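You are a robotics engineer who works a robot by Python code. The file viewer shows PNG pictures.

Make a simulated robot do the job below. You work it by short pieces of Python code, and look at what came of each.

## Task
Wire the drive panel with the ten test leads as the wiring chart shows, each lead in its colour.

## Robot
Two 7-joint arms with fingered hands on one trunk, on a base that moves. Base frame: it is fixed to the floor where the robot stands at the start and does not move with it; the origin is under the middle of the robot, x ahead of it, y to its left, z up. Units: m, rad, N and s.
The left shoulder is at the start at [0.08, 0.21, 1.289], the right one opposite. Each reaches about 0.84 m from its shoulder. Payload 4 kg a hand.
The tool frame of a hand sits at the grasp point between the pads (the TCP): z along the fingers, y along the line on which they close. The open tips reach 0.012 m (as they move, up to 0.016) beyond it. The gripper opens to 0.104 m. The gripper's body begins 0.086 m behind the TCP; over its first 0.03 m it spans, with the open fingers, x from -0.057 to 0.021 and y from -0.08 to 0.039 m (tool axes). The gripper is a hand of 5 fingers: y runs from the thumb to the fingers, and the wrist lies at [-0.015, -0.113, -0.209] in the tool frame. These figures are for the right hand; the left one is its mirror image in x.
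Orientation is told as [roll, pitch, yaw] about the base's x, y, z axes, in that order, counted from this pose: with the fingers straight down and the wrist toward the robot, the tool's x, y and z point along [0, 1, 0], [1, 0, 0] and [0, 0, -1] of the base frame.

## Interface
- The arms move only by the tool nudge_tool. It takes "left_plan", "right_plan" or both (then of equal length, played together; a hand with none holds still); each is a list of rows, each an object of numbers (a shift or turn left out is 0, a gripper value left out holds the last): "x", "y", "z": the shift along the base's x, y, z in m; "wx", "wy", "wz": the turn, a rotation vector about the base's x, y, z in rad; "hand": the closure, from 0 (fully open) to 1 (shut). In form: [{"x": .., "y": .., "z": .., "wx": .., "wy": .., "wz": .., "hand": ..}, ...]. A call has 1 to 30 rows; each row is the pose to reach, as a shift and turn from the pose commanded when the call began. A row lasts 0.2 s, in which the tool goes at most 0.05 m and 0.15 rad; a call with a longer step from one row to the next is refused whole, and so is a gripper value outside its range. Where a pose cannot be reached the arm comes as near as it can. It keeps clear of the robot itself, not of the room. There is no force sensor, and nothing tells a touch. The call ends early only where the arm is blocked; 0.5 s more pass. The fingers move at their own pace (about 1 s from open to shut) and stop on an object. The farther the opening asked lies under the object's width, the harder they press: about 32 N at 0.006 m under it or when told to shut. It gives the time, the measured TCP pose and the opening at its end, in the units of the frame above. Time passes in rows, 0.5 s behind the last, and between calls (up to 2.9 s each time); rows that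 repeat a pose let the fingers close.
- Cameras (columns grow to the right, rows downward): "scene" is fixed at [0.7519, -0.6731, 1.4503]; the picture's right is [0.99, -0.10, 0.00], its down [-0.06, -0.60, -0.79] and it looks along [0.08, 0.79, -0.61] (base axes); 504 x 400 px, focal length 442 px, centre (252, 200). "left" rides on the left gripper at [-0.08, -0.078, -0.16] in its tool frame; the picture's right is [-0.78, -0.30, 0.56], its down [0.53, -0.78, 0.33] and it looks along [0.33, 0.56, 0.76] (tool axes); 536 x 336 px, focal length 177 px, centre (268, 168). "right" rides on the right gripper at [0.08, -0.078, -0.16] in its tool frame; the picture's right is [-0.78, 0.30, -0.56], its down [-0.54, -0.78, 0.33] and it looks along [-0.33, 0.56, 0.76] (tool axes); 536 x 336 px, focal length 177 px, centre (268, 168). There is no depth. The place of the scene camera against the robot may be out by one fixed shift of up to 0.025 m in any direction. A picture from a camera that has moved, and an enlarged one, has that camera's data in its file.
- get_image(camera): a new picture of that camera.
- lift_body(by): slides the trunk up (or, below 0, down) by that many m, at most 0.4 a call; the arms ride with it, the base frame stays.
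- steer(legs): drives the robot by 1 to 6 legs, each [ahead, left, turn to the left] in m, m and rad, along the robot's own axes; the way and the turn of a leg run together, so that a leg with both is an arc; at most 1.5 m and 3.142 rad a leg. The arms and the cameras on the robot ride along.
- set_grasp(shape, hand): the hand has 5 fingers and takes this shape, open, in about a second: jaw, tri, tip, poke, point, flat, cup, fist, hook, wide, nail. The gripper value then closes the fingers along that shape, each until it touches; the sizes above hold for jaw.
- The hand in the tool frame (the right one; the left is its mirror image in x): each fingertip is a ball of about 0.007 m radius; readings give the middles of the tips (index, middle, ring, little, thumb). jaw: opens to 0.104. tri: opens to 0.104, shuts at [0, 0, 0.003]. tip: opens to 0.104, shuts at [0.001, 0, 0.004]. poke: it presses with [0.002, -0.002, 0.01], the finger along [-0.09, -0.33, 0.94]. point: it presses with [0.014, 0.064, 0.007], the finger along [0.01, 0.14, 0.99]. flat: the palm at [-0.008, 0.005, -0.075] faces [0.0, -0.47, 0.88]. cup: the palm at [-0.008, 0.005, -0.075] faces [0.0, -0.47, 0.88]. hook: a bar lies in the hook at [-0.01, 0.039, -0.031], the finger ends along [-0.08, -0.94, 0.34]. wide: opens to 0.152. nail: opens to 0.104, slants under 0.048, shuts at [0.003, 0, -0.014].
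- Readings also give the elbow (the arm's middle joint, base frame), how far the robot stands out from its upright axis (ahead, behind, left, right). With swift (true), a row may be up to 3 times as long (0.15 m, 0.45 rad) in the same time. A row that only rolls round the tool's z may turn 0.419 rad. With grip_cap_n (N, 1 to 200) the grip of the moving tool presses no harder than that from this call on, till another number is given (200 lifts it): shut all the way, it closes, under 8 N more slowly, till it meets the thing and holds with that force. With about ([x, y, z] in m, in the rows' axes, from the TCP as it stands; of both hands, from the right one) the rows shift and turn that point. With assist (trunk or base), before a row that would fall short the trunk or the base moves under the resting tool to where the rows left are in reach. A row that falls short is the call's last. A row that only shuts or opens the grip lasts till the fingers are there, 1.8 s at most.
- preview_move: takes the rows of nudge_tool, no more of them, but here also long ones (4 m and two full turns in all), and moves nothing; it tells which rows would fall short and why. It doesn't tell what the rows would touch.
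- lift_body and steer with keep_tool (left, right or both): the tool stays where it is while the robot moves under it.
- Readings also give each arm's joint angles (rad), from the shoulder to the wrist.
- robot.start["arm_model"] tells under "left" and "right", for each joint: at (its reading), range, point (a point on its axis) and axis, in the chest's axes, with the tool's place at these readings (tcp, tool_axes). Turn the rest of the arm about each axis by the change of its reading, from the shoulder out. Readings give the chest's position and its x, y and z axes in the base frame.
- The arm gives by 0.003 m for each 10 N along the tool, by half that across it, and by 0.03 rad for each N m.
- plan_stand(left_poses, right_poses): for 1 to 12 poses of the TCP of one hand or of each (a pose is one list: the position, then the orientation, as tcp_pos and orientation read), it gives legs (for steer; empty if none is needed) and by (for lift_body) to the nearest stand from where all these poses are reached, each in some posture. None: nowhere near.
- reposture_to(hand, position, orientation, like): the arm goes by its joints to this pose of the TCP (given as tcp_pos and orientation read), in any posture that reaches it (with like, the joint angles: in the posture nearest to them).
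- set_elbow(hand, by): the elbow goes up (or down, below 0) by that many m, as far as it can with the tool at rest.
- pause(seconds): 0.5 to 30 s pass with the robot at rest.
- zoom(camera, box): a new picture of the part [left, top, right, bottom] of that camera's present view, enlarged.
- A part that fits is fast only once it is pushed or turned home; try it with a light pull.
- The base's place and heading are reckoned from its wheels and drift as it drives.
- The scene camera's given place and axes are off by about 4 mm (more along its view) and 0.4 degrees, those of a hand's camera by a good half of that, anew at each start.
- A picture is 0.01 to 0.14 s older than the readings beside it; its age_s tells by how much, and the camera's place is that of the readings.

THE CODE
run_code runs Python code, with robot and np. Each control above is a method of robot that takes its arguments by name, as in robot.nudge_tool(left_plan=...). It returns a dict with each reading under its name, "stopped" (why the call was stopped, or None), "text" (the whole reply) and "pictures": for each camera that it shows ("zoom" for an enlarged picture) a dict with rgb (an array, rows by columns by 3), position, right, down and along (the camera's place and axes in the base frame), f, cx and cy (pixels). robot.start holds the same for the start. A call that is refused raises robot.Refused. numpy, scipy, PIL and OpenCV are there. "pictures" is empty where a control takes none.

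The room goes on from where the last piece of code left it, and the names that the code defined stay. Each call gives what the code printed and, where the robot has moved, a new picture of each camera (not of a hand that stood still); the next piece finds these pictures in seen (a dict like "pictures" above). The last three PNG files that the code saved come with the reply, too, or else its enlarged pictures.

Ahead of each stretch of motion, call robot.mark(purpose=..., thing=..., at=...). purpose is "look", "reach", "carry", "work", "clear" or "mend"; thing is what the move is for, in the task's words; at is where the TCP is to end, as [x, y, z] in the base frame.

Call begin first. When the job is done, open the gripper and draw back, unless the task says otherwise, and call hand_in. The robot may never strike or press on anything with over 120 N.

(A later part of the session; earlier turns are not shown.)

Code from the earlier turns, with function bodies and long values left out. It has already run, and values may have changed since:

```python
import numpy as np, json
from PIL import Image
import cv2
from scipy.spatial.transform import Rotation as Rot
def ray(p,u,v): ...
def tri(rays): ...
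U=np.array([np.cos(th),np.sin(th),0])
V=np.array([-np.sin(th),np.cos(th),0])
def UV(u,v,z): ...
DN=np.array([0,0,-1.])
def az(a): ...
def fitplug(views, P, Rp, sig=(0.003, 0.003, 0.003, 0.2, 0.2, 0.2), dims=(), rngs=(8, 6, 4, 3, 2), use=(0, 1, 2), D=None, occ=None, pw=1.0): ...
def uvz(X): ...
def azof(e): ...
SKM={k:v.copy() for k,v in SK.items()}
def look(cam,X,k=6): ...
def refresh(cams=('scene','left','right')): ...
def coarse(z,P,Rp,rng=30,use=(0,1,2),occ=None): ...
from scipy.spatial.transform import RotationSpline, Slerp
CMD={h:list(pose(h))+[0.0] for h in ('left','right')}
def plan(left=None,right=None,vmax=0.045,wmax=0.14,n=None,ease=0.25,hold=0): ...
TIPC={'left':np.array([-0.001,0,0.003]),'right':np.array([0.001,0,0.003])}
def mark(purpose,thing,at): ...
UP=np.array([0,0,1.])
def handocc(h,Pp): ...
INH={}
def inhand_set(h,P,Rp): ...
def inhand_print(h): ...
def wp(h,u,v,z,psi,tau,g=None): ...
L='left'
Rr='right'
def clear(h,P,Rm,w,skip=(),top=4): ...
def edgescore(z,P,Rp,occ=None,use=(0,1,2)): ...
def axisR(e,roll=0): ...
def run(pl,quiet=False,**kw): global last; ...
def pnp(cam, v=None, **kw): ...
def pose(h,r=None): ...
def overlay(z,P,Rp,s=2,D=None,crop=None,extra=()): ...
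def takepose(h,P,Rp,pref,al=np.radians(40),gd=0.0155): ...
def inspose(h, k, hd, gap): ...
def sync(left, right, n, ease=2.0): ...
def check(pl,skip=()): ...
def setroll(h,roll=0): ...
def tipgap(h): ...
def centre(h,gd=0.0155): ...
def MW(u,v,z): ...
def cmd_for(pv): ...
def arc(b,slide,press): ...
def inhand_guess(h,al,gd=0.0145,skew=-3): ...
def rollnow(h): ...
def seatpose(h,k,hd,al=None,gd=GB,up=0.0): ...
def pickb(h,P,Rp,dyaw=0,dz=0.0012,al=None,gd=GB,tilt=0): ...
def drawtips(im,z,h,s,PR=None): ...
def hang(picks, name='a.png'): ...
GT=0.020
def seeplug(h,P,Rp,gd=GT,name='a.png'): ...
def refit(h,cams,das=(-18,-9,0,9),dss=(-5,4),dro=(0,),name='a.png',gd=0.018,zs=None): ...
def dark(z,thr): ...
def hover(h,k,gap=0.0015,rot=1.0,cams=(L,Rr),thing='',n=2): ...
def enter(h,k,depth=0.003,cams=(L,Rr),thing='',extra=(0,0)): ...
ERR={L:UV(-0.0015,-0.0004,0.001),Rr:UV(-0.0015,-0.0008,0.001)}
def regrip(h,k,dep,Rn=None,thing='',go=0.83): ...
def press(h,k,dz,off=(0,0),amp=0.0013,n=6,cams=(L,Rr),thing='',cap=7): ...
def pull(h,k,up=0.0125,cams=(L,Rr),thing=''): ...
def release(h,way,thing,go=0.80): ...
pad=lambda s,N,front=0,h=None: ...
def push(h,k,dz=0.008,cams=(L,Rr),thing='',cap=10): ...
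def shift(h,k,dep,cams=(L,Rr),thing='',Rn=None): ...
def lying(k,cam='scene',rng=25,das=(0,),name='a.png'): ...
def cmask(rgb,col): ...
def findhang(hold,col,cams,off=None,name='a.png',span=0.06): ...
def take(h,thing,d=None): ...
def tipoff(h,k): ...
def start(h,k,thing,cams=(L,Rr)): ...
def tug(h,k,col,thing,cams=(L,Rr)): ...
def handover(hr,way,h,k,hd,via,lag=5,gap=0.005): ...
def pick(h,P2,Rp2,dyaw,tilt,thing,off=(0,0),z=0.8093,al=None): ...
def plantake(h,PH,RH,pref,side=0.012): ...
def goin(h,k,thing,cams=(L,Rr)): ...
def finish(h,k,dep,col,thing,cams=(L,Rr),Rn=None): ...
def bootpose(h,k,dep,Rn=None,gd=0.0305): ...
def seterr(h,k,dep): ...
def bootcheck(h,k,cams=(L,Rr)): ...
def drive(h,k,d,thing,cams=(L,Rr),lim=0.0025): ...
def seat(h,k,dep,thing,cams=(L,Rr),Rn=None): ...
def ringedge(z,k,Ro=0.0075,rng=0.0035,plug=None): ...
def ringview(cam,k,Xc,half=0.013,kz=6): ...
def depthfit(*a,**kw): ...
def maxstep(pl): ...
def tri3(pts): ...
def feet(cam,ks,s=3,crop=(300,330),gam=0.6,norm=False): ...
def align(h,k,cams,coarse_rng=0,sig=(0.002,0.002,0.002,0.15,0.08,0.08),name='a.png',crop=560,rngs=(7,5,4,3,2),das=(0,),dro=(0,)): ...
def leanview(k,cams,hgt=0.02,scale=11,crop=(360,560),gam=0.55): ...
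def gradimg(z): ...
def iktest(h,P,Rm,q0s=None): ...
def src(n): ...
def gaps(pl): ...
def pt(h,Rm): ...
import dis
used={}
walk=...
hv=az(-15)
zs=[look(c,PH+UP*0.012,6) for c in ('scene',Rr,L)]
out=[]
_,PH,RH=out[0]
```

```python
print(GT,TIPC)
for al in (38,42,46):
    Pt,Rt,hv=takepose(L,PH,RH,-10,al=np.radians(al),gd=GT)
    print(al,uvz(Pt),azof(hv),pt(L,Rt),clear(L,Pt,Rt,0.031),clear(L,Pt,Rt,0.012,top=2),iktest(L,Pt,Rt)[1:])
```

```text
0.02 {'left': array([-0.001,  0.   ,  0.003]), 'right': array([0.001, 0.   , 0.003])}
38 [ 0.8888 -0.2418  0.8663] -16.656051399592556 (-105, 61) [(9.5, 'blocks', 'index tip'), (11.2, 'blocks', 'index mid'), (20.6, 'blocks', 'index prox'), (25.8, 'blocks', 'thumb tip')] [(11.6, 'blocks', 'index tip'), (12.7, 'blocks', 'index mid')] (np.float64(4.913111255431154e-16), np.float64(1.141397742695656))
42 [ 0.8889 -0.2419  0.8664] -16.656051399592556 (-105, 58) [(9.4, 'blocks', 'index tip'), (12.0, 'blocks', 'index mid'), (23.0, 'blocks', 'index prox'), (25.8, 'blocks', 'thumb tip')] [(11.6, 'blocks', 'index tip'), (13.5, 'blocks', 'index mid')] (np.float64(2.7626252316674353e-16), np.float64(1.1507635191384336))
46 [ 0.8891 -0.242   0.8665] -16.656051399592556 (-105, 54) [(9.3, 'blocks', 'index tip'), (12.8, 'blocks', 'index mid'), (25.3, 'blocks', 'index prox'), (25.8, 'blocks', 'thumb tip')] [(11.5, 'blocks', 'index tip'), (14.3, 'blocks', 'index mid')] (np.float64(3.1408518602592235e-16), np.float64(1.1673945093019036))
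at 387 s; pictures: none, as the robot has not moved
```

```python
Pt,Rt,hv=takepose(L,PH,RH,-10,al=np.radians(40),gd=GT); hv=hv*[1,1,0]; hv/=np.linalg.norm(hv)
Pt=Pt-UP*0.001+UV(0.002,0,0)-hv*0.003
pl=plan(left=[(Pt-hv*0.06+UP*0.025+V*0.008,Rt,0.70),(Pt-hv*0.025+UP*0.005,Rt,0.70),(Pt,Rt,0.70)],vmax=0.04); check(pl)
mark('mend','orange lead: take the hanging plug',Pt); run(pl); pnp(L); seeplug(L,PH,RH)
```

```text
left min margin 0.5 max err 0.0 max dq 0.16
hand gap 0.103
left tightest ((8.4, 'blocks', 'index tip'), 6)
tcp dist [0.226 0.214 0.24  0.265]
left max step 0.039 0.071
['every row is in reach']
left uvz [ 0.8868 -0.2438  0.8673] err mm [-1.2 -2.8  2. ] (read [ 0.2 -3.2  1.3] ) mrad [-5.  1. -4.] w 0.0303 q [ 0.45  0.51 -0.93  1.44  0.86 -0.83 -1.96] elb [0.48 0.03 0.94]
t 389.1 chest z 1.2095 stopped None
left 4 mean off mm [ 2.35 -2.5 ] score 0.92
  pnp left 4 [ 0.2 -0.2 -1.   0.1 -0.1  0.3] px 0.01
left in hand: alpha 39.4 skew -1.6 roll -1.8 tip [-28.9  -3.4  27.5] pinch in plug [-21.7  -2.2   0.3]
  rms 0.35 at [ 0.895  -0.2381  0.8447] centre [ 1.2  1.  -0.5]
at 389 s; pictures: scene, left, a.png
```

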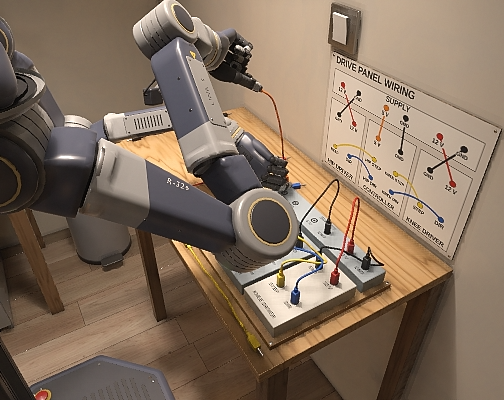

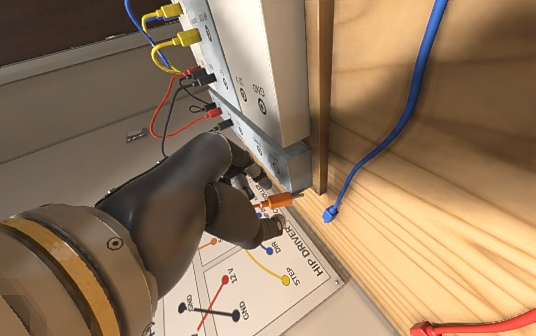

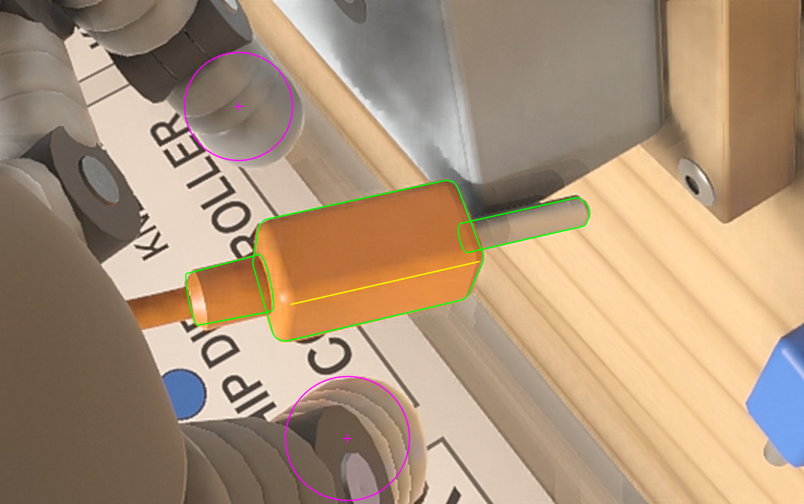

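```python
d=centre(L,0.0185); print(1000*uvz(d))
Pn=CMD[L][0]+d-hv*0.0008; Rn=CMD[L][1]; mark('mend','orange lead: take the hanging plug',Pn)
run({L:[(Pn,Rn,0.80)]+[(Pn,Rn,1.0)]*4},grip_cap_n=8); print(tipgap(L))
inhand_guess(L,39,0.019,-4); INH[L]=(INH[L][0]+[0,-0.0015,0],INH[L][1]); pnp(L); refit(L,[L,Rr],das=(-6,0,6),dss=(-5,4))
```

```text
[ 1.5  1.3 -1.9]
left uvz [ 0.8885 -0.2412  0.8638] err mm [-0.2 -1.7  0.4] (read [ 0.8 -1.  -0.5] ) mrad [-6.  1. -4.] w 0.0063 q [ 0.45  0.51 -0.93  1.43  0.87 -0.83 -1.98] elb [0.49 0.03 0.94]
t 392.0 chest z 1.2095 stopped None
(21.7, [-0.0007, 0.0095, 0.0045], [0.0003, -0.0121, 0.0029], 0.0063)
left 4 mean off mm [0.22 0.37] score 0.9
  pnp left 3 [ 0.  -0.6 -0.1  0.3 -0.2  0.2] px 0.01
  scores [0.44, 0.44, 0.43, 0.42, 0.41, 0.15]
left in hand: alpha 37.8 skew -2.6 roll -4.3 tip [-28.   -4.7  23.5] pinch in plug [-17.9   1.8  -1.5]
at 392 s; pictures: scene, left, a.png
```

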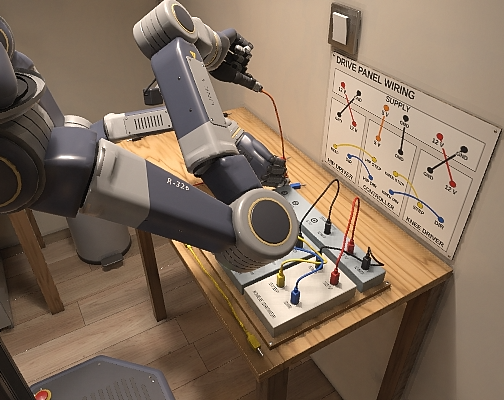

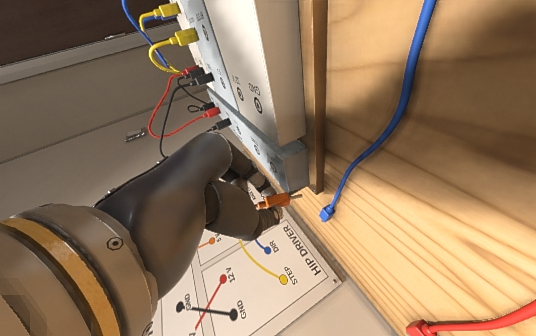

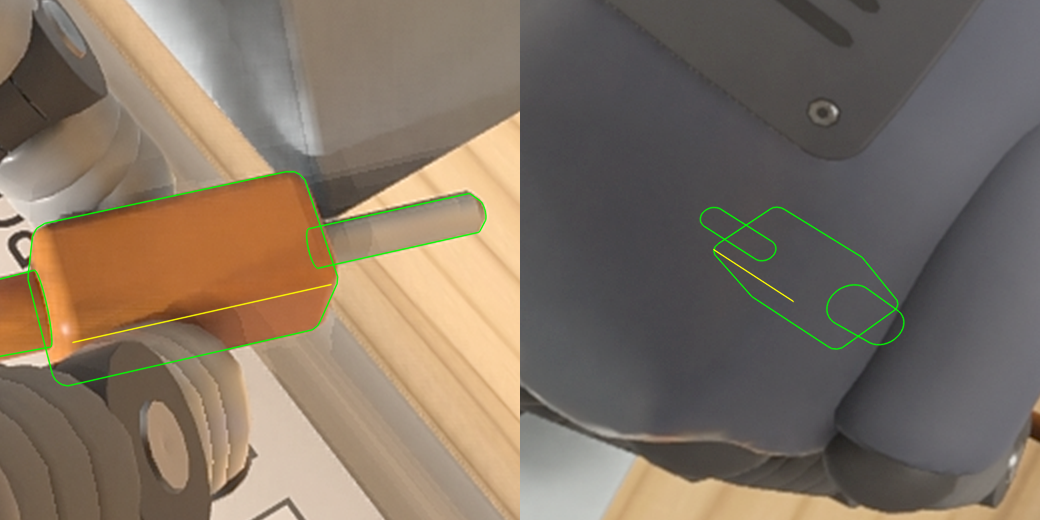

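```python
P0,R0,_=CMD[L]
left=[(P0+UP*0.035+V*0.02,R0),wp(L,0.85,-0.165,1.0,-98,55),wp(L,0.82,-0.17,1.08,-95,53),wp(L,0.80,-0.20,1.115,-95,53)]
right=[wp(Rr,0.805,-0.275,1.11,79,53),wp(Rr,0.83,-0.305,1.06,90,53),wp(Rr,0.85,-0.295,0.995,95,53),wp(Rr,0.855,-0.275,0.965,95,53)]
pl=sync(left,right,13); print(gaps(pl)); check(pl)
```

```text
[0.105 0.105 0.095 0.079 0.065 0.064 0.067 0.052 0.05  0.056 0.05  0.052
 0.053]
left min margin 0.55 max err 0.0 max dq 0.13
right min margin 0.54 max err 0.0 max dq 0.1
hand gap 0.05
left tightest ((13.0, 'blocks', 'index tip'), 0)
right tightest ((111.4, 'blocks', 'thumb tip'), 12)
tcp dist [0.263 0.223 0.184 0.153 0.138 0.165 0.176]
left max step 0.029 0.06
right max step 0.024 0.045
['every row is in reach']
at 392 s; pictures: scene
```

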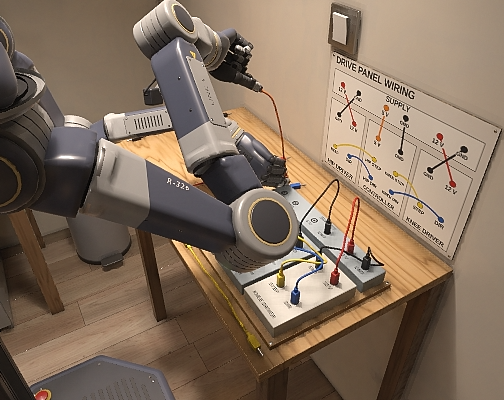

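```python
mark('mend','orange lead: left hand takes over the hold',pl[L][-1][0]); run(pl); print(tipgap(L),tipgap(Rr))
z1=look('scene',(pose(L)[0]+pose(Rr)[0])/2,3); z2=look(Rr,pose(Rr)[0],4); z3=look(L,pose(L)[0],5)
ims=[cv2.resize(z['rgb'],None,fx=450/z['rgb'].shape[0],fy=450/z['rgb'].shape[0],interpolation=cv2.INTER_CUBIC) for z in (z1,z2,z3)]
Image.fromarray(np.hstack([(255*(i/255.)**0.7).astype(np.uint8) for i in ims])).save('a.png')
```

```text
left uvz [ 0.8005 -0.1989  1.1154] err mm [0.5 1.1 0.4] (read [ 1.1  1.1 -0.9] ) mrad [-3. -0.  1.] w 0.0054 q [ 0.5   0.88 -0.71  2.03  0.95 -1.44 -1.1 ] elb [0.56 0.07 1.  ]
right uvz [ 0.8513 -0.2753  0.9656] err mm [-3.7 -0.3  0.6] (read [-0.1 -0.5  0.3] ) mrad [-1.  3.  1.] w 0.0058 q [ 0.65  0.73 -1.19  1.75  0.83 -0.89 -1.25] elb [ 0.52 -0.6   0.98]
t 394.9 chest z 1.2093 stopped None
(22.8, [-0.0007, 0.0095, 0.0045], [-0.0007, -0.0133, 0.0033], 0.0054) (19.7, [0.0012, 0.0109, 0.0031], [0.0004, -0.0088, 0.0031], 0.0058)
at 395 s; pictures: scene, right, left
```

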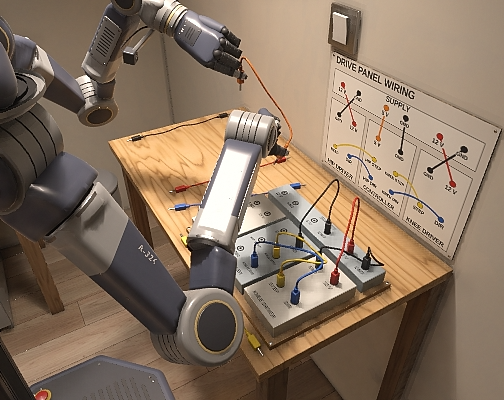

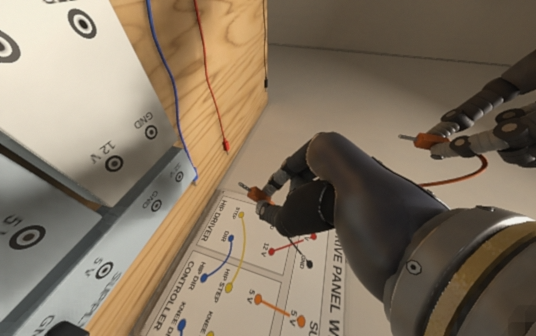

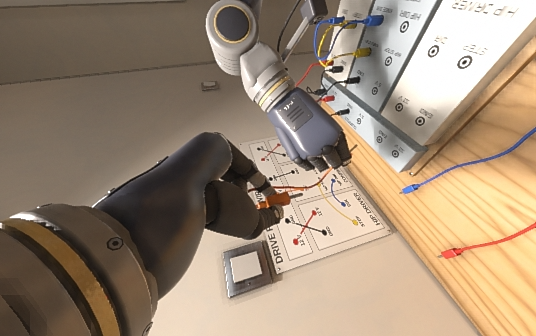

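View /workdir/runs/start0/a.png

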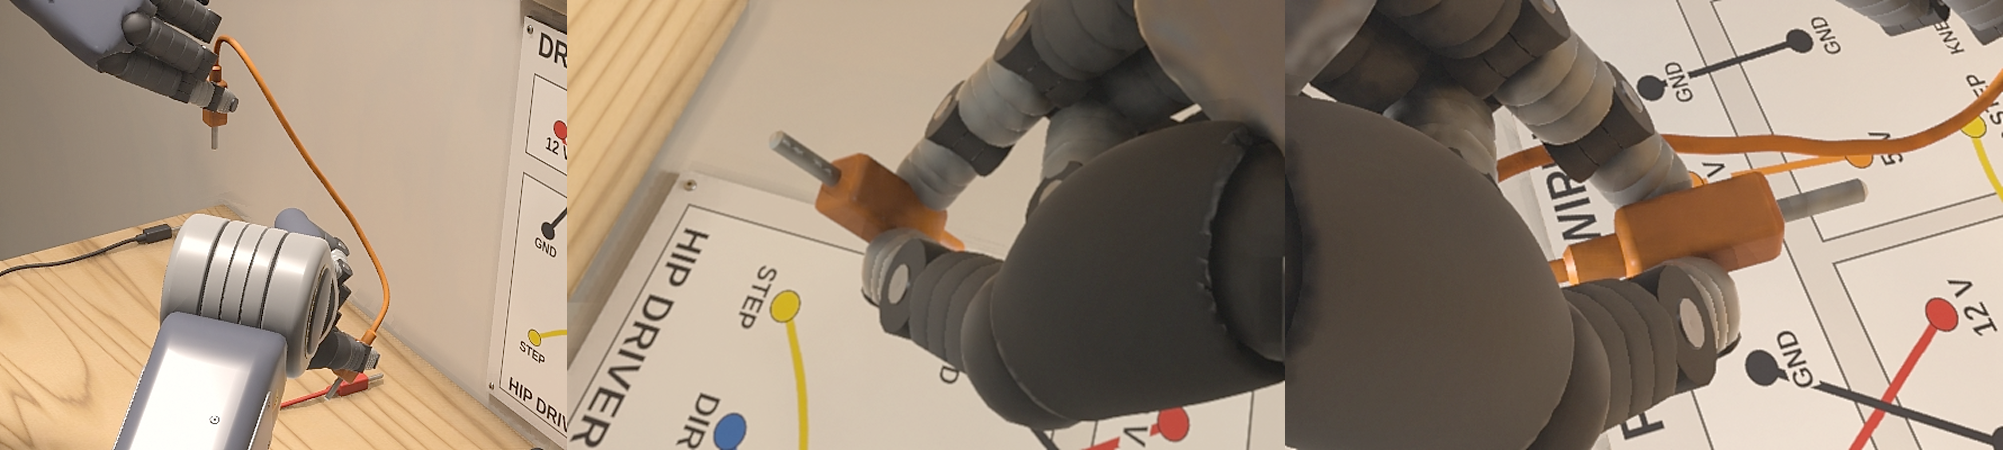

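```python
seq=plan(right=[wp(Rr,0.835,-0.257,0.945,92,53),wp(Rr,0.824,-0.249,0.934,90,53)],vmax=0.02)[Rr]
Pe,Re,_=seq[-1]; seq=seq[:-1]+[(Pe,Re,0.85),(Pe-az(0)*0.002,Re,0.62),(Pe-az(0)*0.004-UP*0.003,Re,0.62)]
pl={Rr:seq}; check(pl)
mark('mend','orange lead: let the skewed plug hang free',seq[-1][0]); run(pl)
```

```text
right min margin 0.76 max err 0.0 max dq 0.12
hand gap 0.054
right tightest ((77.7, 'blocks', 'thumb tip'), 5)
tcp dist [0.177 0.186 0.189]
right max step 0.017 0.031
['every row is in reach']
right uvz [ 0.8175 -0.249   0.9315] err mm [-2.5  0.   0.5] (read [-1.6 -1.3 -0.3] ) mrad [-3.  2.  6.] w 0.0323 q [ 0.63  0.52 -1.26  1.83  0.48 -0.88 -1.09] elb [ 0.48 -0.57  0.95]
t 397.0 chest z 1.2094 stopped None
at 399 s; pictures: scene, right
```

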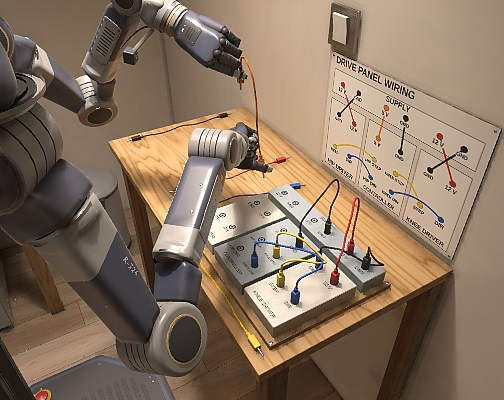

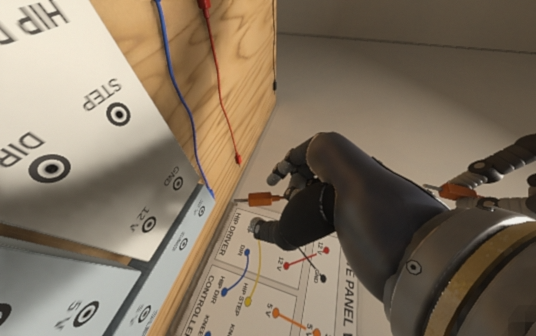

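```python
refresh(); pnp(L); pnp(Rr); print(tipgap(Rr),tipgap(L))
X=pose(Rr)[0]-UP*0.008
zs=[look(c,X,6) for c in (Rr,L,'scene')]
ims=[cv2.resize(z['rgb'],None,fx=450/z['rgb'].shape[0],fy=450/z['rgb'].shape[0],interpolation=cv2.INTER_CUBIC) for z in zs]
Image.fromarray(np.hstack([(255*(i/255.)**0.7).astype(np.uint8) for i in ims])).save('a.png')
```

```text
left 6 mean off mm [0.48 1.85] score 0.94
  pnp left 6 [-0.9 -1.5  0.7  0.1 -0.1 -0.8] px 0.03
right 8 mean off mm [-1.    0.35] score 0.96
  pnp right 8 [ 0.2 -0.6  0.5 -1.1 -1.3 -1.6] px 0.06
(52.7, [0.0001, 0.026, 0.0039], [-0.0006, -0.0267, 0.0027], 0.0323) (22.8, [-0.0007, 0.0095, 0.0045], [-0.0007, -0.0133, 0.0033], 0.0053)
at 399 s; pictures: none, as the robot has not moved
```

View /workdir/runs/start0/a.png

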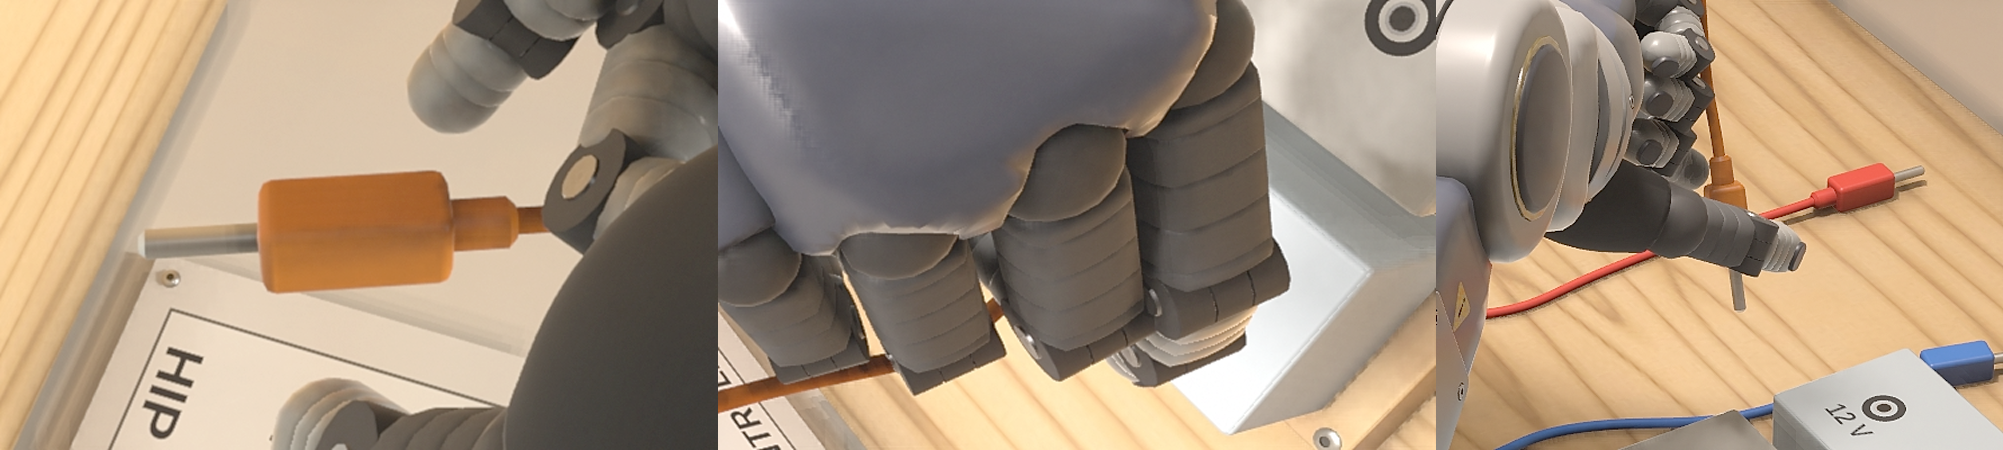

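```python
zr,_,zsn=zs
H=zr['rgb'].shape[0]/450; Hs=zsn['rgb'].shape[0]/450
Xb,er=tri([ray(zr,355*H,231*H),ray(zsn,(1728-1436)*Hs,222*Hs)]); print(uvz(Xb),er)
occ=handocc(Rr,Xb); out=[]
for du in (0,0.1):
  for dv in (-0.1,0.1):
    e=DN+U*du+V*dv; e/=np.linalg.norm(e)
    for ro in (-40,-20,0,20):
        R1=axisR(e,ro); P1=Xb+e*0.0125
        P1,R1,_,er=fitplug([zr,zsn],P1,R1,sig=(0.003,0.003,0.003,0.2,0.15,0.15),rngs=(10,8,6,4,3,2),occ=occ)
        out.append((np.mean([edgescore(z,P1,R1,occ) for z in (zr,zsn)]),P1,R1))
out.sort(key=lambda a:-a[0]); print([(round(float(a[0]),2),round(azof(a[2][:,1])%90)) for a in out])
_,PH,RH=out[0]; print(uvz(PH),uvz(RH[:,0]),azof(RH[:,1])%90)
inhand_set(Rr,PH,RH); inhand_print(Rr); print('centre',1000*uvz(centre(Rr,0.0195)))
Image.fromarray(np.hstack([overlay(z,PH,RH,s=2.5,crop=560) for z in (zr,zsn)])).save('a.png')
```

```text
[ 0.8213 -0.2488  0.9232] [np.float64(0.00028321240267184305), np.float64(0.0002832124026720304)]
[(0.53, 36), (0.53, 33), (0.48, 72), (0.48, 67), (0.48, 67), (0.48, 55), (0.48, 65), (0.47, 74), (0.47, 28), (0.46, 73), (0.43, 24), (0.34, 34), (0.34, 24), (0.33, 77), (0.32, 71), (0.29, 24)]
[ 0.8216 -0.2514  0.911 ] [ 0.0659 -0.258  -0.9639] 35.71185117928739
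right in hand: alpha 41.0 skew -14.8 roll 35.3 tip [26.2 -5.8 26.4] pinch in plug [-19.   -2.9  -2.2]
centre [0.7 4.5 0.3]
at 399 s; pictures: a.png
```

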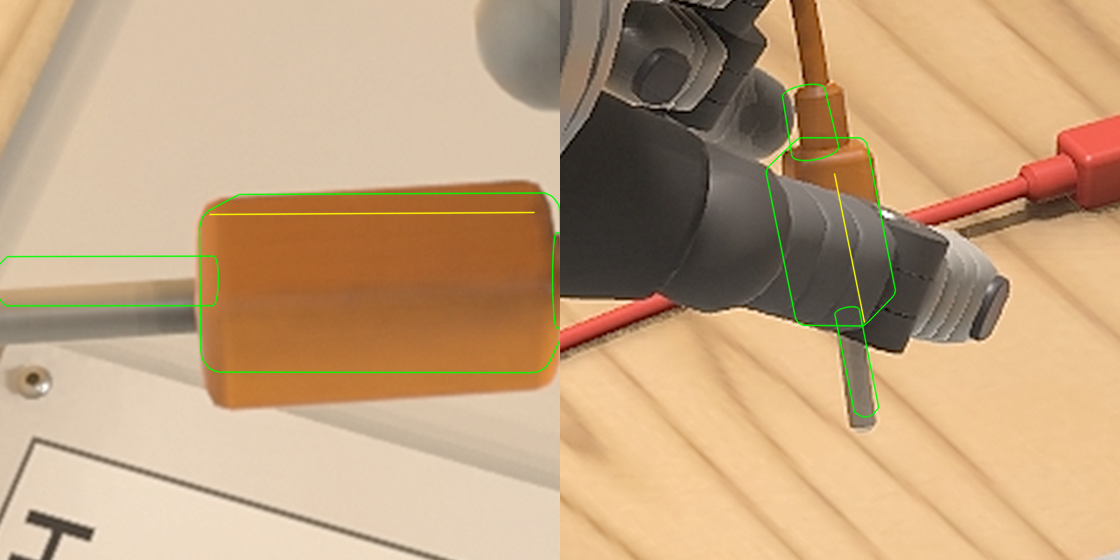

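```python
refresh(); zr=look(Rr,Xb,6); zsn=look('scene',Xb,6)
def fitbest(zs,Xb,es,faces,occ=None,crng=14):
    out=[]
    for e in es:
        e=e/np.linalg.norm(e)
        for fa in faces:
            y=az(fa); y=y-e*(y@e); y/=np.linalg.norm(y); R1=np.stack([e,y,np.cross(e,y)],1); P1=Xb+e*0.0125
            d,sc=coarse(zs[0],P1,R1,crng,occ=occ); z=zs[0]; P1=P1+(z['right']*d[0]+z['down']*d[1])*((P1-z['position'])@z['along'])/z['f']
            P1,R1,_,er=fitplug(zs,P1,R1,sig=(0.003,0.003,0.003,0.2,0.15,0.15),rngs=(8,6,4,3,2),occ=occ)
            out.append((np.mean([edgescore(z,P1,R1,occ) for z in zs]),P1,R1))
    out.sort(key=lambda a:-a[0]); print([(round(float(a[0]),2),round(azof(a[2][:,1])%90)) for a in out][:10])
    return out[0][1],out[0][2]
PH,RH=fitbest([zr,zsn],Xb,[DN+U*a+V*b for a in (0,0.06) for b in (-0.25,-0.12)],(55,70,85),occ=occ)
print(uvz(PH),uvz(RH[:,0]),azof(RH[:,1])%90)
inhand_set(Rr,PH,RH); inhand_print(Rr); print('centre',1000*uvz(centre(Rr,0.0195)))
Image.fromarray(np.hstack([overlay(z,PH,RH,s=1.6,crop=530) for z in (zr,zsn)])).save('a.png')
```

```text
[(0.72, 55), (0.72, 56), (0.7, 84), (0.7, 69), (0.7, 85), (0.51, 36), (0.5, 61), (0.49, 67), (0.49, 71), (0.48, 67)]
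[ 0.821  -0.2536  0.9112] [-0.0504 -0.371  -0.9273] 55.3794831813843
right in hand: alpha 33.9 skew -21.6 roll -33.8 tip [27.1 -9.8 23.9] pinch in plug [-19.   -4.2   0.5]
centre [ 2.4  4.5 -0.2]
at 399 s; pictures: a.png
```

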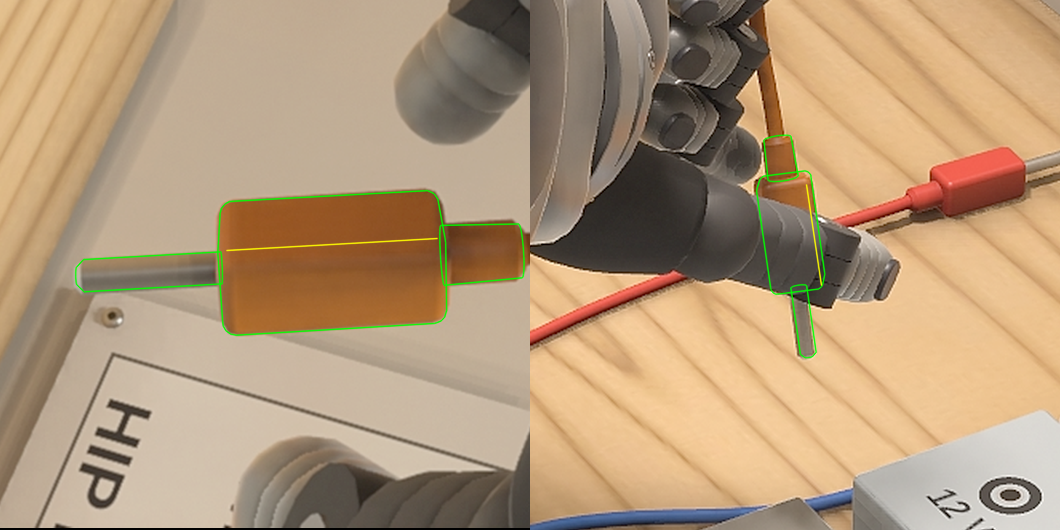

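```python
PH,RH=fitbest([zr,zsn],Xb,[RH[:,0]],(69,),occ=occ); print(uvz(PH),uvz(RH[:,0]),azof(RH[:,1])%90)
e=RH[:,0]*0.85+DN*0.15; e/=np.linalg.norm(e); y=RH[:,1]-e*(RH[:,1]@e); y/=np.linalg.norm(y); RH2=np.stack([e,y,np.cross(e,y)],1); PH2=PH-RH[:,0]*0.019+e*0.019
Pt,Rt,hv=takepose(Rr,PH2,RH2,-15,al=np.radians(36),gd=0.019); Pt=Pt+UV(0.002,0,-0.0005)-az(-20)*0.002
print(uvz(Pt),azof(hv),pt(Rr,Rt))
pl=plan(right=[(Pt,Rt,0.68)],vmax=0.02,wmax=0.12); check(pl)
mark('mend','orange lead: take the plug again',Pt); run(pl); pnp(Rr); PH,RH=seeplug(Rr,PH,RH,gd=0.019)
```

```text
[(0.72, 56)]
[ 0.821  -0.2536  0.9112] [-0.0521 -0.3713 -0.9271] 56.07793887848559
[ 0.8207 -0.2441  0.9305] -31.138259958508037 (57, 63)
right min margin 0.59 max err 0.0 max dq 0.22
hand gap 0.064
right tightest ((72.7, 'blocks', 'index tip'), 6)
tcp dist [0.191 0.191 0.191 0.191]
right max step 0.001 0.115
['every row is in reach']
right uvz [ 0.8179 -0.2423  0.9319] err mm [-2.8  1.8  1.4] (read [-0.9  0.8  1.3] ) mrad [ 2.  0. -3.] w 0.0329 q [-0.04  0.66 -1.1   1.61 -0.33 -1.48 -0.39] elb [ 0.55 -0.48  0.97]
t 400.8 chest z 1.2077 stopped None
right 9 mean off mm [-2.19  1.08] score 0.96
  pnp right 9 [ 1.3 -0.9  0.2 -1.3 -1.2  1.1] px 0.03
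right in hand: alpha 32.8 skew -5.2 roll 13.9 tip [31.7 -2.3 26.1] pinch in plug [-22.3  -0.7  -1.8]
  rms 0.56 at [ 0.8201 -0.2539  0.9094] centre [ 2.8 -0.5 -3.5]
at 401 s; pictures: scene, right, a.png
```

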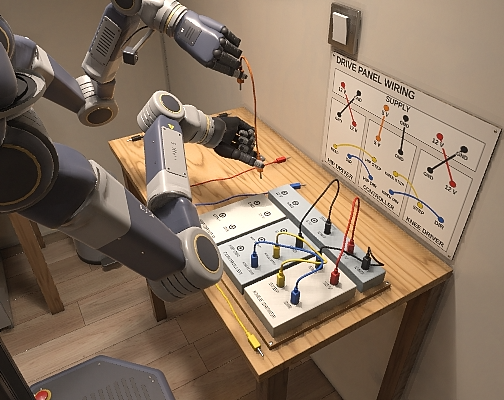

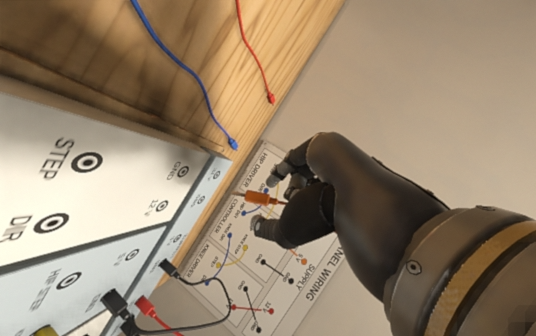

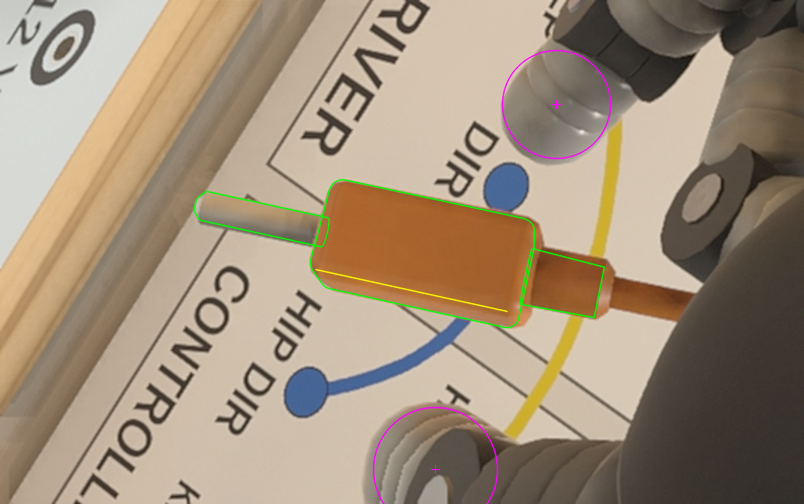

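```python
Xb=PH-RH[:,0]*0.0125; zr=look(Rr,Xb,6); zsn=look('scene',Xb,6); occ=handocc(Rr,Xb)
PH,RH=fitbest([zr,zsn],Xb,[RH[:,0],RH[:,0]+U*0.06],(65,72),occ=occ,crng=10)
print(uvz(PH),uvz(RH[:,0]),azof(RH[:,1])%90)
inhand_set(Rr,PH,RH); inhand_print(Rr); print('centre',1000*uvz(centre(Rr,0.019)))
Image.fromarray(np.hstack([overlay(z,PH,RH,s=1.6,crop=530) for z in (zr,zsn)])).save('a.png')
```

```text
[(0.55, 72), (0.55, 72), (0.54, 72), (0.54, 72)]
[ 0.8196 -0.2536  0.9099] [-0.0819 -0.3704 -0.9252] 71.67130532989609
right in hand: alpha 35.9 skew -3.9 roll 14.8 tip [31.1 -2.1 26.1] pinch in plug [-21.8  -0.3  -0.1]
centre [ 1.3 -0.1 -3. ]
at 401 s; pictures: a.png
```

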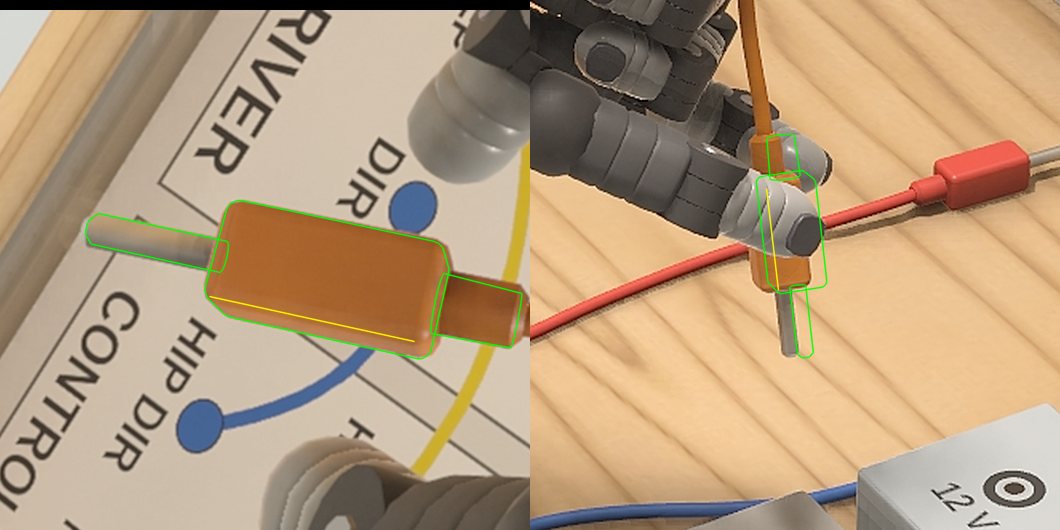

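```python
Xb2=PH-RH[:,0]*0.0125; r_=Xb2-zr['position']; r_/=np.linalg.norm(r_); Xb2=Xb2-r_*0.004
PH,RH=fitbest([zr,zsn],Xb2,[RH[:,0]],(68,72),occ=occ,crng=6)
print(uvz(PH),uvz(RH[:,0]),azof(RH[:,1])%90)
inhand_set(Rr,PH,RH); inhand_print(Rr); print('centre',1000*uvz(centre(Rr,0.019)))
Image.fromarray(np.hstack([overlay(z,PH,RH,s=1.6,crop=530) for z in (zr,zsn)])).save('a.png')
```

```text
[(0.79, 74), (0.79, 74)]
[ 0.8161 -0.2528  0.9109] [-0.0802 -0.3746 -0.9237] 73.7052871834172
right in hand: alpha 36.1 skew -4.0 roll 16.7 tip [32.2 -3.6 22.9] pinch in plug [-20.9   0.1   3.6]
centre [-2.3  0.9 -2.1]
at 401 s; pictures: a.png
```

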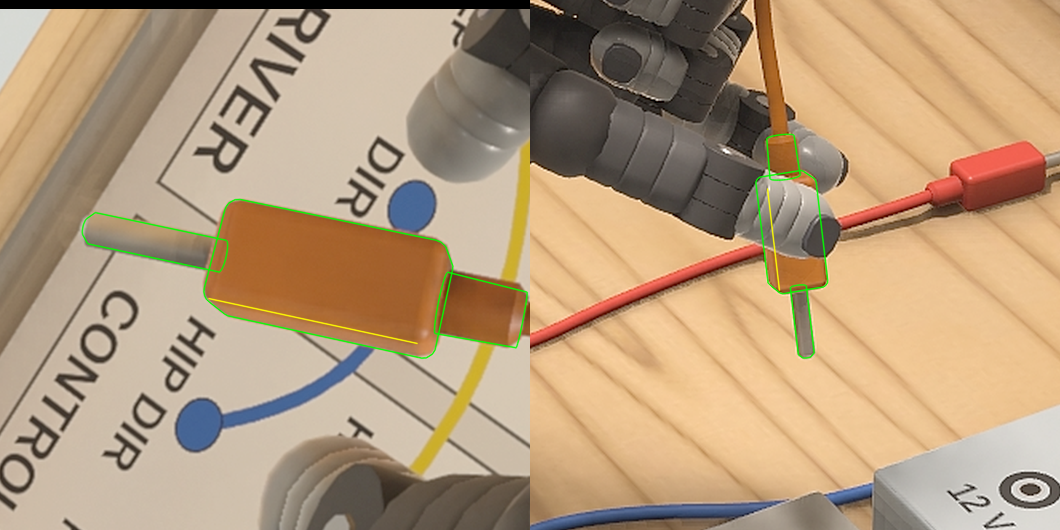

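```python
e=RH[:,0]; Pm,Rm_=pose(Rr); d=centre(Rr,0.0195); P0,R0,g=CMD[Rr]
Rn=Rot.from_rotvec(-e*np.radians(14)).as_matrix()@R0; Rh=Rot.from_rotvec(-e*np.radians(7)).as_matrix()@R0
off=np.array([0.0007,-0.0012,0.0033]); hv=az(-18)
Pn=P0+d+(R0-Rn)@off-hv*0.001
mark('mend','orange lead: take the plug again',Pn)
run({Rr:[((P0+Pn)/2,Rh,0.72),(Pn,Rn,0.80)]+[(Pn,Rn,1.0)]*4},grip_cap_n=7); print(tipgap(Rr))
inhand_guess(Rr,36,0.0195,-4); INH[Rr]=(INH[Rr][0]+[0,-0.0015,0],INH[Rr][1]); pnp(Rr); refit(Rr,[Rr,'scene'],das=(-6,0,6),dss=(-5,4))
```

```text
right uvz [ 0.8144 -0.2431  0.9297] err mm [-2.6 -0.1  0.7] (read [-2.  -0.9  1.7] ) mrad [-6. -1. -4.] w 0.0058 q [ 0.13  0.63 -1.12  1.73 -0.1  -1.36 -0.64] elb [ 0.53 -0.51  0.96]
t 403.5 chest z 1.2075 stopped None
(22.8, [0.0011, 0.0106, 0.0041], [-0.0001, -0.0122, 0.0032], 0.0058)
right 9 mean off mm [-1.48 -0.13] score 0.96
  pnp right 9 [ 0.2 -0.   0.9  1.2 -0.7  0.6] px 0.02
  scores [0.74, 0.74, 0.74, 0.55, 0.51, 0.38]
right in hand: alpha 34.9 skew -5.9 roll 6.4 tip [29.6 -4.1 24.3] pinch in plug [-19.5  -0.3  -0.4]
at 404 s; pictures: scene, right, a.png
```

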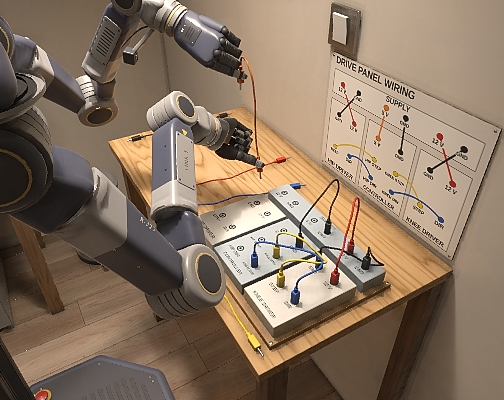

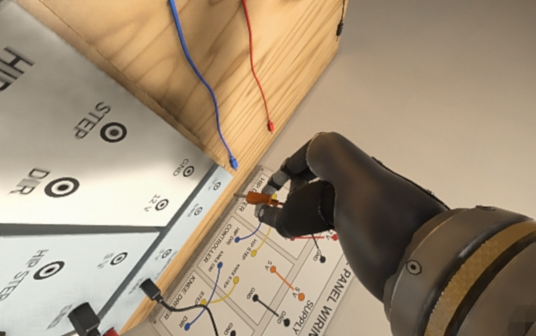

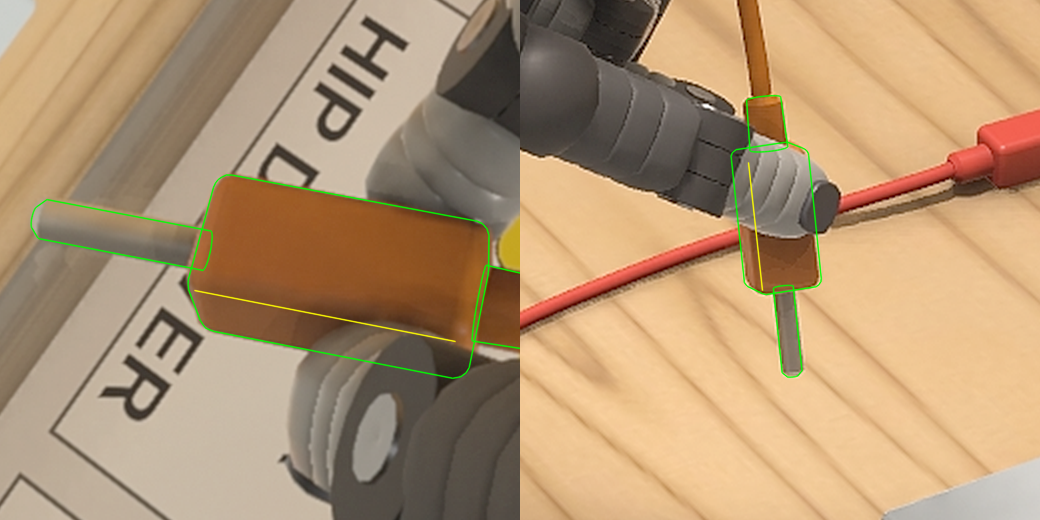

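```python
pnp(L); refit(L,[L,'scene'],das=(-12,-6,0),dss=(-5,4),name='b.png')
ERR[Rr]=UV(-0.002,-0.0003,0.001)
Pi,Ri=inspose(Rr,'C5',-57,0.005); Pi=Pi-ERR[Rr]; print(uvz(Pi),pt(Rr,Ri),clear(Rr,Pi-UP*0.016,Ri,0.012))
Rm=Slerp([0,1],Rot.from_matrix([CMD[Rr][1],Ri]))([0.45,0.85]).as_matrix()
right=[(UV(0.805,-0.305,0.935),Rm[0]),(Pi+UV(-0.002,0.015,0.022),Rm[1]),(Pi,Ri)]
left=[wp(L,0.865,-0.215,1.055,-112,53),wp(L,0.91,-0.28,0.965,-133,53),wp(L,0.915,-0.31,0.925,-140,53)]
pl=sync(left,right,13); print(gaps(pl)); check(pl)
```

```text
left 4 mean off mm [0.58 1.93] score 0.9
  pnp left 3 [-0.5 -1.4  0.2 -1.1  0.7 -0.7] px 0.01
  scores [0.68, 0.62, 0.53, 0.53, 0.32, 0.31]
left in hand: alpha 35.5 skew -1.9 roll -2.2 tip [-28.5  -3.5  24.1] pinch in plug [-18.2   0.4   0.3]
[ 0.8001 -0.3727  0.8844] (33, 55) [(14.2, 'blocks', 'thumb tip'), (18.0, 'blocks', 'index tip'), (22.2, 'blocks', 'thumb prox'), (25.2, 'blocks', 'index mid')]
[0.06  0.068 0.066 0.06  0.053 0.049 0.049 0.052 0.057 0.058 0.055 0.049
 0.048]
left min margin 0.43 max err 0.0 max dq 0.15
right min margin 0.67 max err 0.0 max dq 0.08
hand gap 0.048
left tightest ((72.9, 'blocks', 'index tip'), 12)
right tightest ((30.1, 'blocks', 'thumb tip'), 12)
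tcp dist [0.189 0.173 0.163 0.158 0.153 0.144 0.137]
left max step 0.028 0.079
right max step 0.015 0.079
['every row is in reach']
at 404 s; pictures: scene, b.png
```

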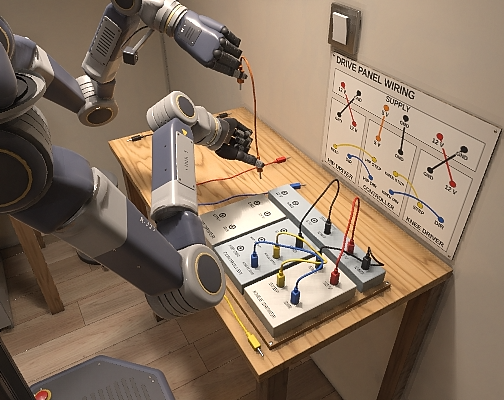

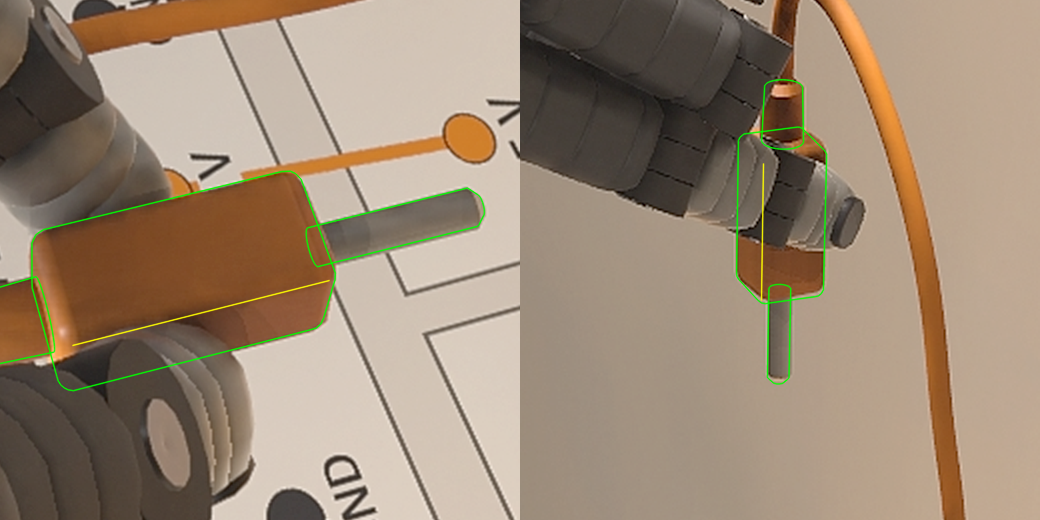

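```python
TH='orange lead plug into 5 V of controller'
mark('carry',TH,Pi); run(pl); pnp(L); pnp(Rr); align(Rr,'C5',[Rr,L],coarse_rng=25,das=(-7,0,7)); print(tipgap(Rr),tipgap(L))
```

```text
left uvz [ 0.9141 -0.3077  0.9255] err mm [-0.9  2.3  0.5] (read [1.8 1.2 0.1] ) mrad [ 2.  2. -2.] w 0.0055 q [ 0.09  1.02 -0.65  0.7   1.58 -1.37 -2.56] elb [ 0.62 -0.01  1.03]
right uvz [ 0.7978 -0.3732  0.8849] err mm [-2.3 -0.5  0.5] (read [-0.4 -0.9  1. ] ) mrad [-2.  3.  0.] w 0.0072 q [ 0.44  0.13 -1.13  1.78 -0.84 -1.13 -0.06] elb [ 0.39 -0.5   0.91]
t 406.5 chest z 1.2073 stopped None
left 8 mean off mm [-0.75  2.82] score 0.91
  pnp left 8 [ 0.6 -2.   0.5  0.3  0.2  0.4] px 0.03
right 8 mean off mm [-2.19  0.28] score 0.89
  pnp right 8 [ 1.2 -0.4  0.4 -0.4 -0.7  0.4] px 0.06
  rings [('right', 0.66, 0.09), ('left', 0.91, 0.04)]
right in hand: alpha 33.9 skew -5.2 roll 4.1 tip [30.2 -3.4 23.8] pinch in plug [-19.4  -0.6   0. ]
  score [0.52 0.63] tip-socket mm [ 0.7 -0.   4.8] tilt deg [-0.2  1.1]
(22.8, [0.0011, 0.0106, 0.0041], [0.0001, -0.0122, 0.004], 0.0072) (22.8, [-0.0007, 0.0095, 0.0045], [-0.0007, -0.0133, 0.0033], 0.0055)
at 407 s; pictures: scene, right, left, a.png
```

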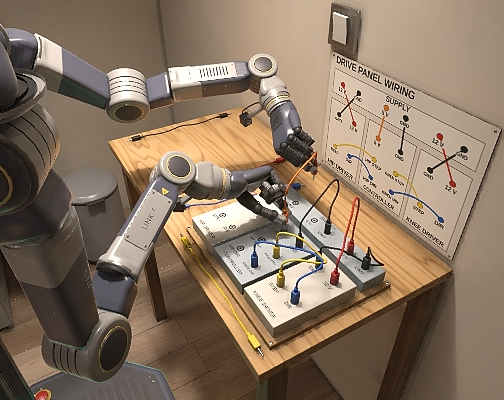

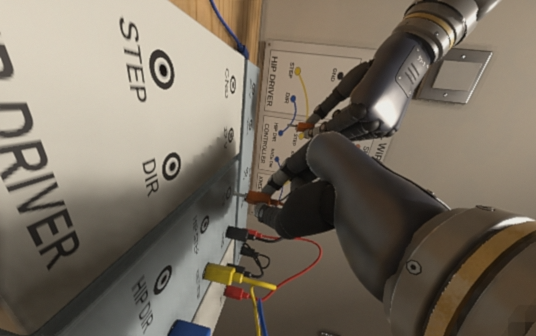

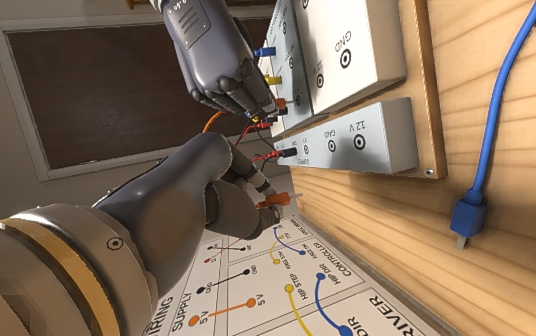

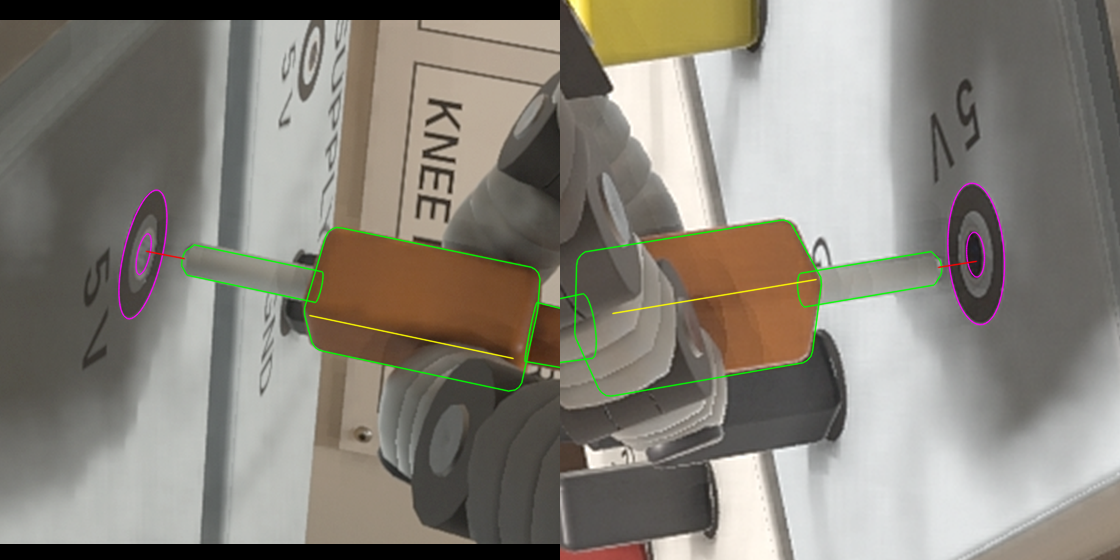

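```python
dep=start(Rr,'C5',TH); print(dep)
```

```text
left 8 mean off mm [-0.69  2.7 ] score 0.89
  pnp left 7 [ 0.6 -2.   0.4  0.3  0.3 -0.1] px 0.03
right 7 mean off mm [-1.43  0.99] score 0.86
  pnp right 5 [ 0.7 -0.8  0.3 -3.  -0.6 -0.2] px 0.06
right uvz [ 0.7973 -0.3737  0.8779] err mm [-2.  -1.   1.7] (read [-0.2 -1.6  1. ] ) mrad [-4.  4.  2.] w 0.0072 q [ 0.45  0.1  -1.13  1.77 -0.86 -1.11 -0.05] elb [ 0.39 -0.5   0.91]
t 407.3 chest z 1.2073 stopped None
  rings [('right', 0.73, 0.1), ('left', 0.81, 0.0)]
right in hand: alpha 34.4 skew -4.7 roll 4.9 tip [29.9 -3.1 24. ] pinch in plug [-19.2  -0.6   0.1]
  score [0.53 0.49] tip-socket mm [-0.4  0.2 -2.5] tilt deg [0.4 0.9]
right uvz [ 0.7986 -0.3722  0.8711] err mm [-0.9  0.1  2.9] (read [-0.7 -1.   1.2] ) mrad [-3. -1.  4.] w 0.0071 q [ 0.45  0.09 -1.13  1.74 -0.88 -1.08 -0.03] elb [ 0.38 -0.49  0.91]
t 408.8 chest z 1.2073 stopped None
left 8 mean off mm [-0.66  2.81] score 0.89
  pnp left 6 [ 0.5 -2.   0.5  0.9  0.1  0.2] px 0.02
right 6 mean off mm [0.85 0.63] score 0.87
  pnp right 4 [ 0.6 -0.8 -0.5  0.4 -0.4 -1.1] px 0.06
  rings [('right', 0.62, 0.1), ('left', 0.81, 0.04)]
right in hand: alpha 34.9 skew -7.2 roll 8.0 tip [29.7 -4.7 23.4] pinch in plug [-18.   -0.3   0. ]
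  score [0.47 0.39] tip-socket mm [-0.2  0.  -9.4] tilt deg [-1.1 -0.9]
(21.1, [0.0033, 0.0097, 0.0043], [0.0, -0.0111, 0.0037], 0.0071)
0.009441956347223095
at 409 s; pictures: scene, right, a.png
```

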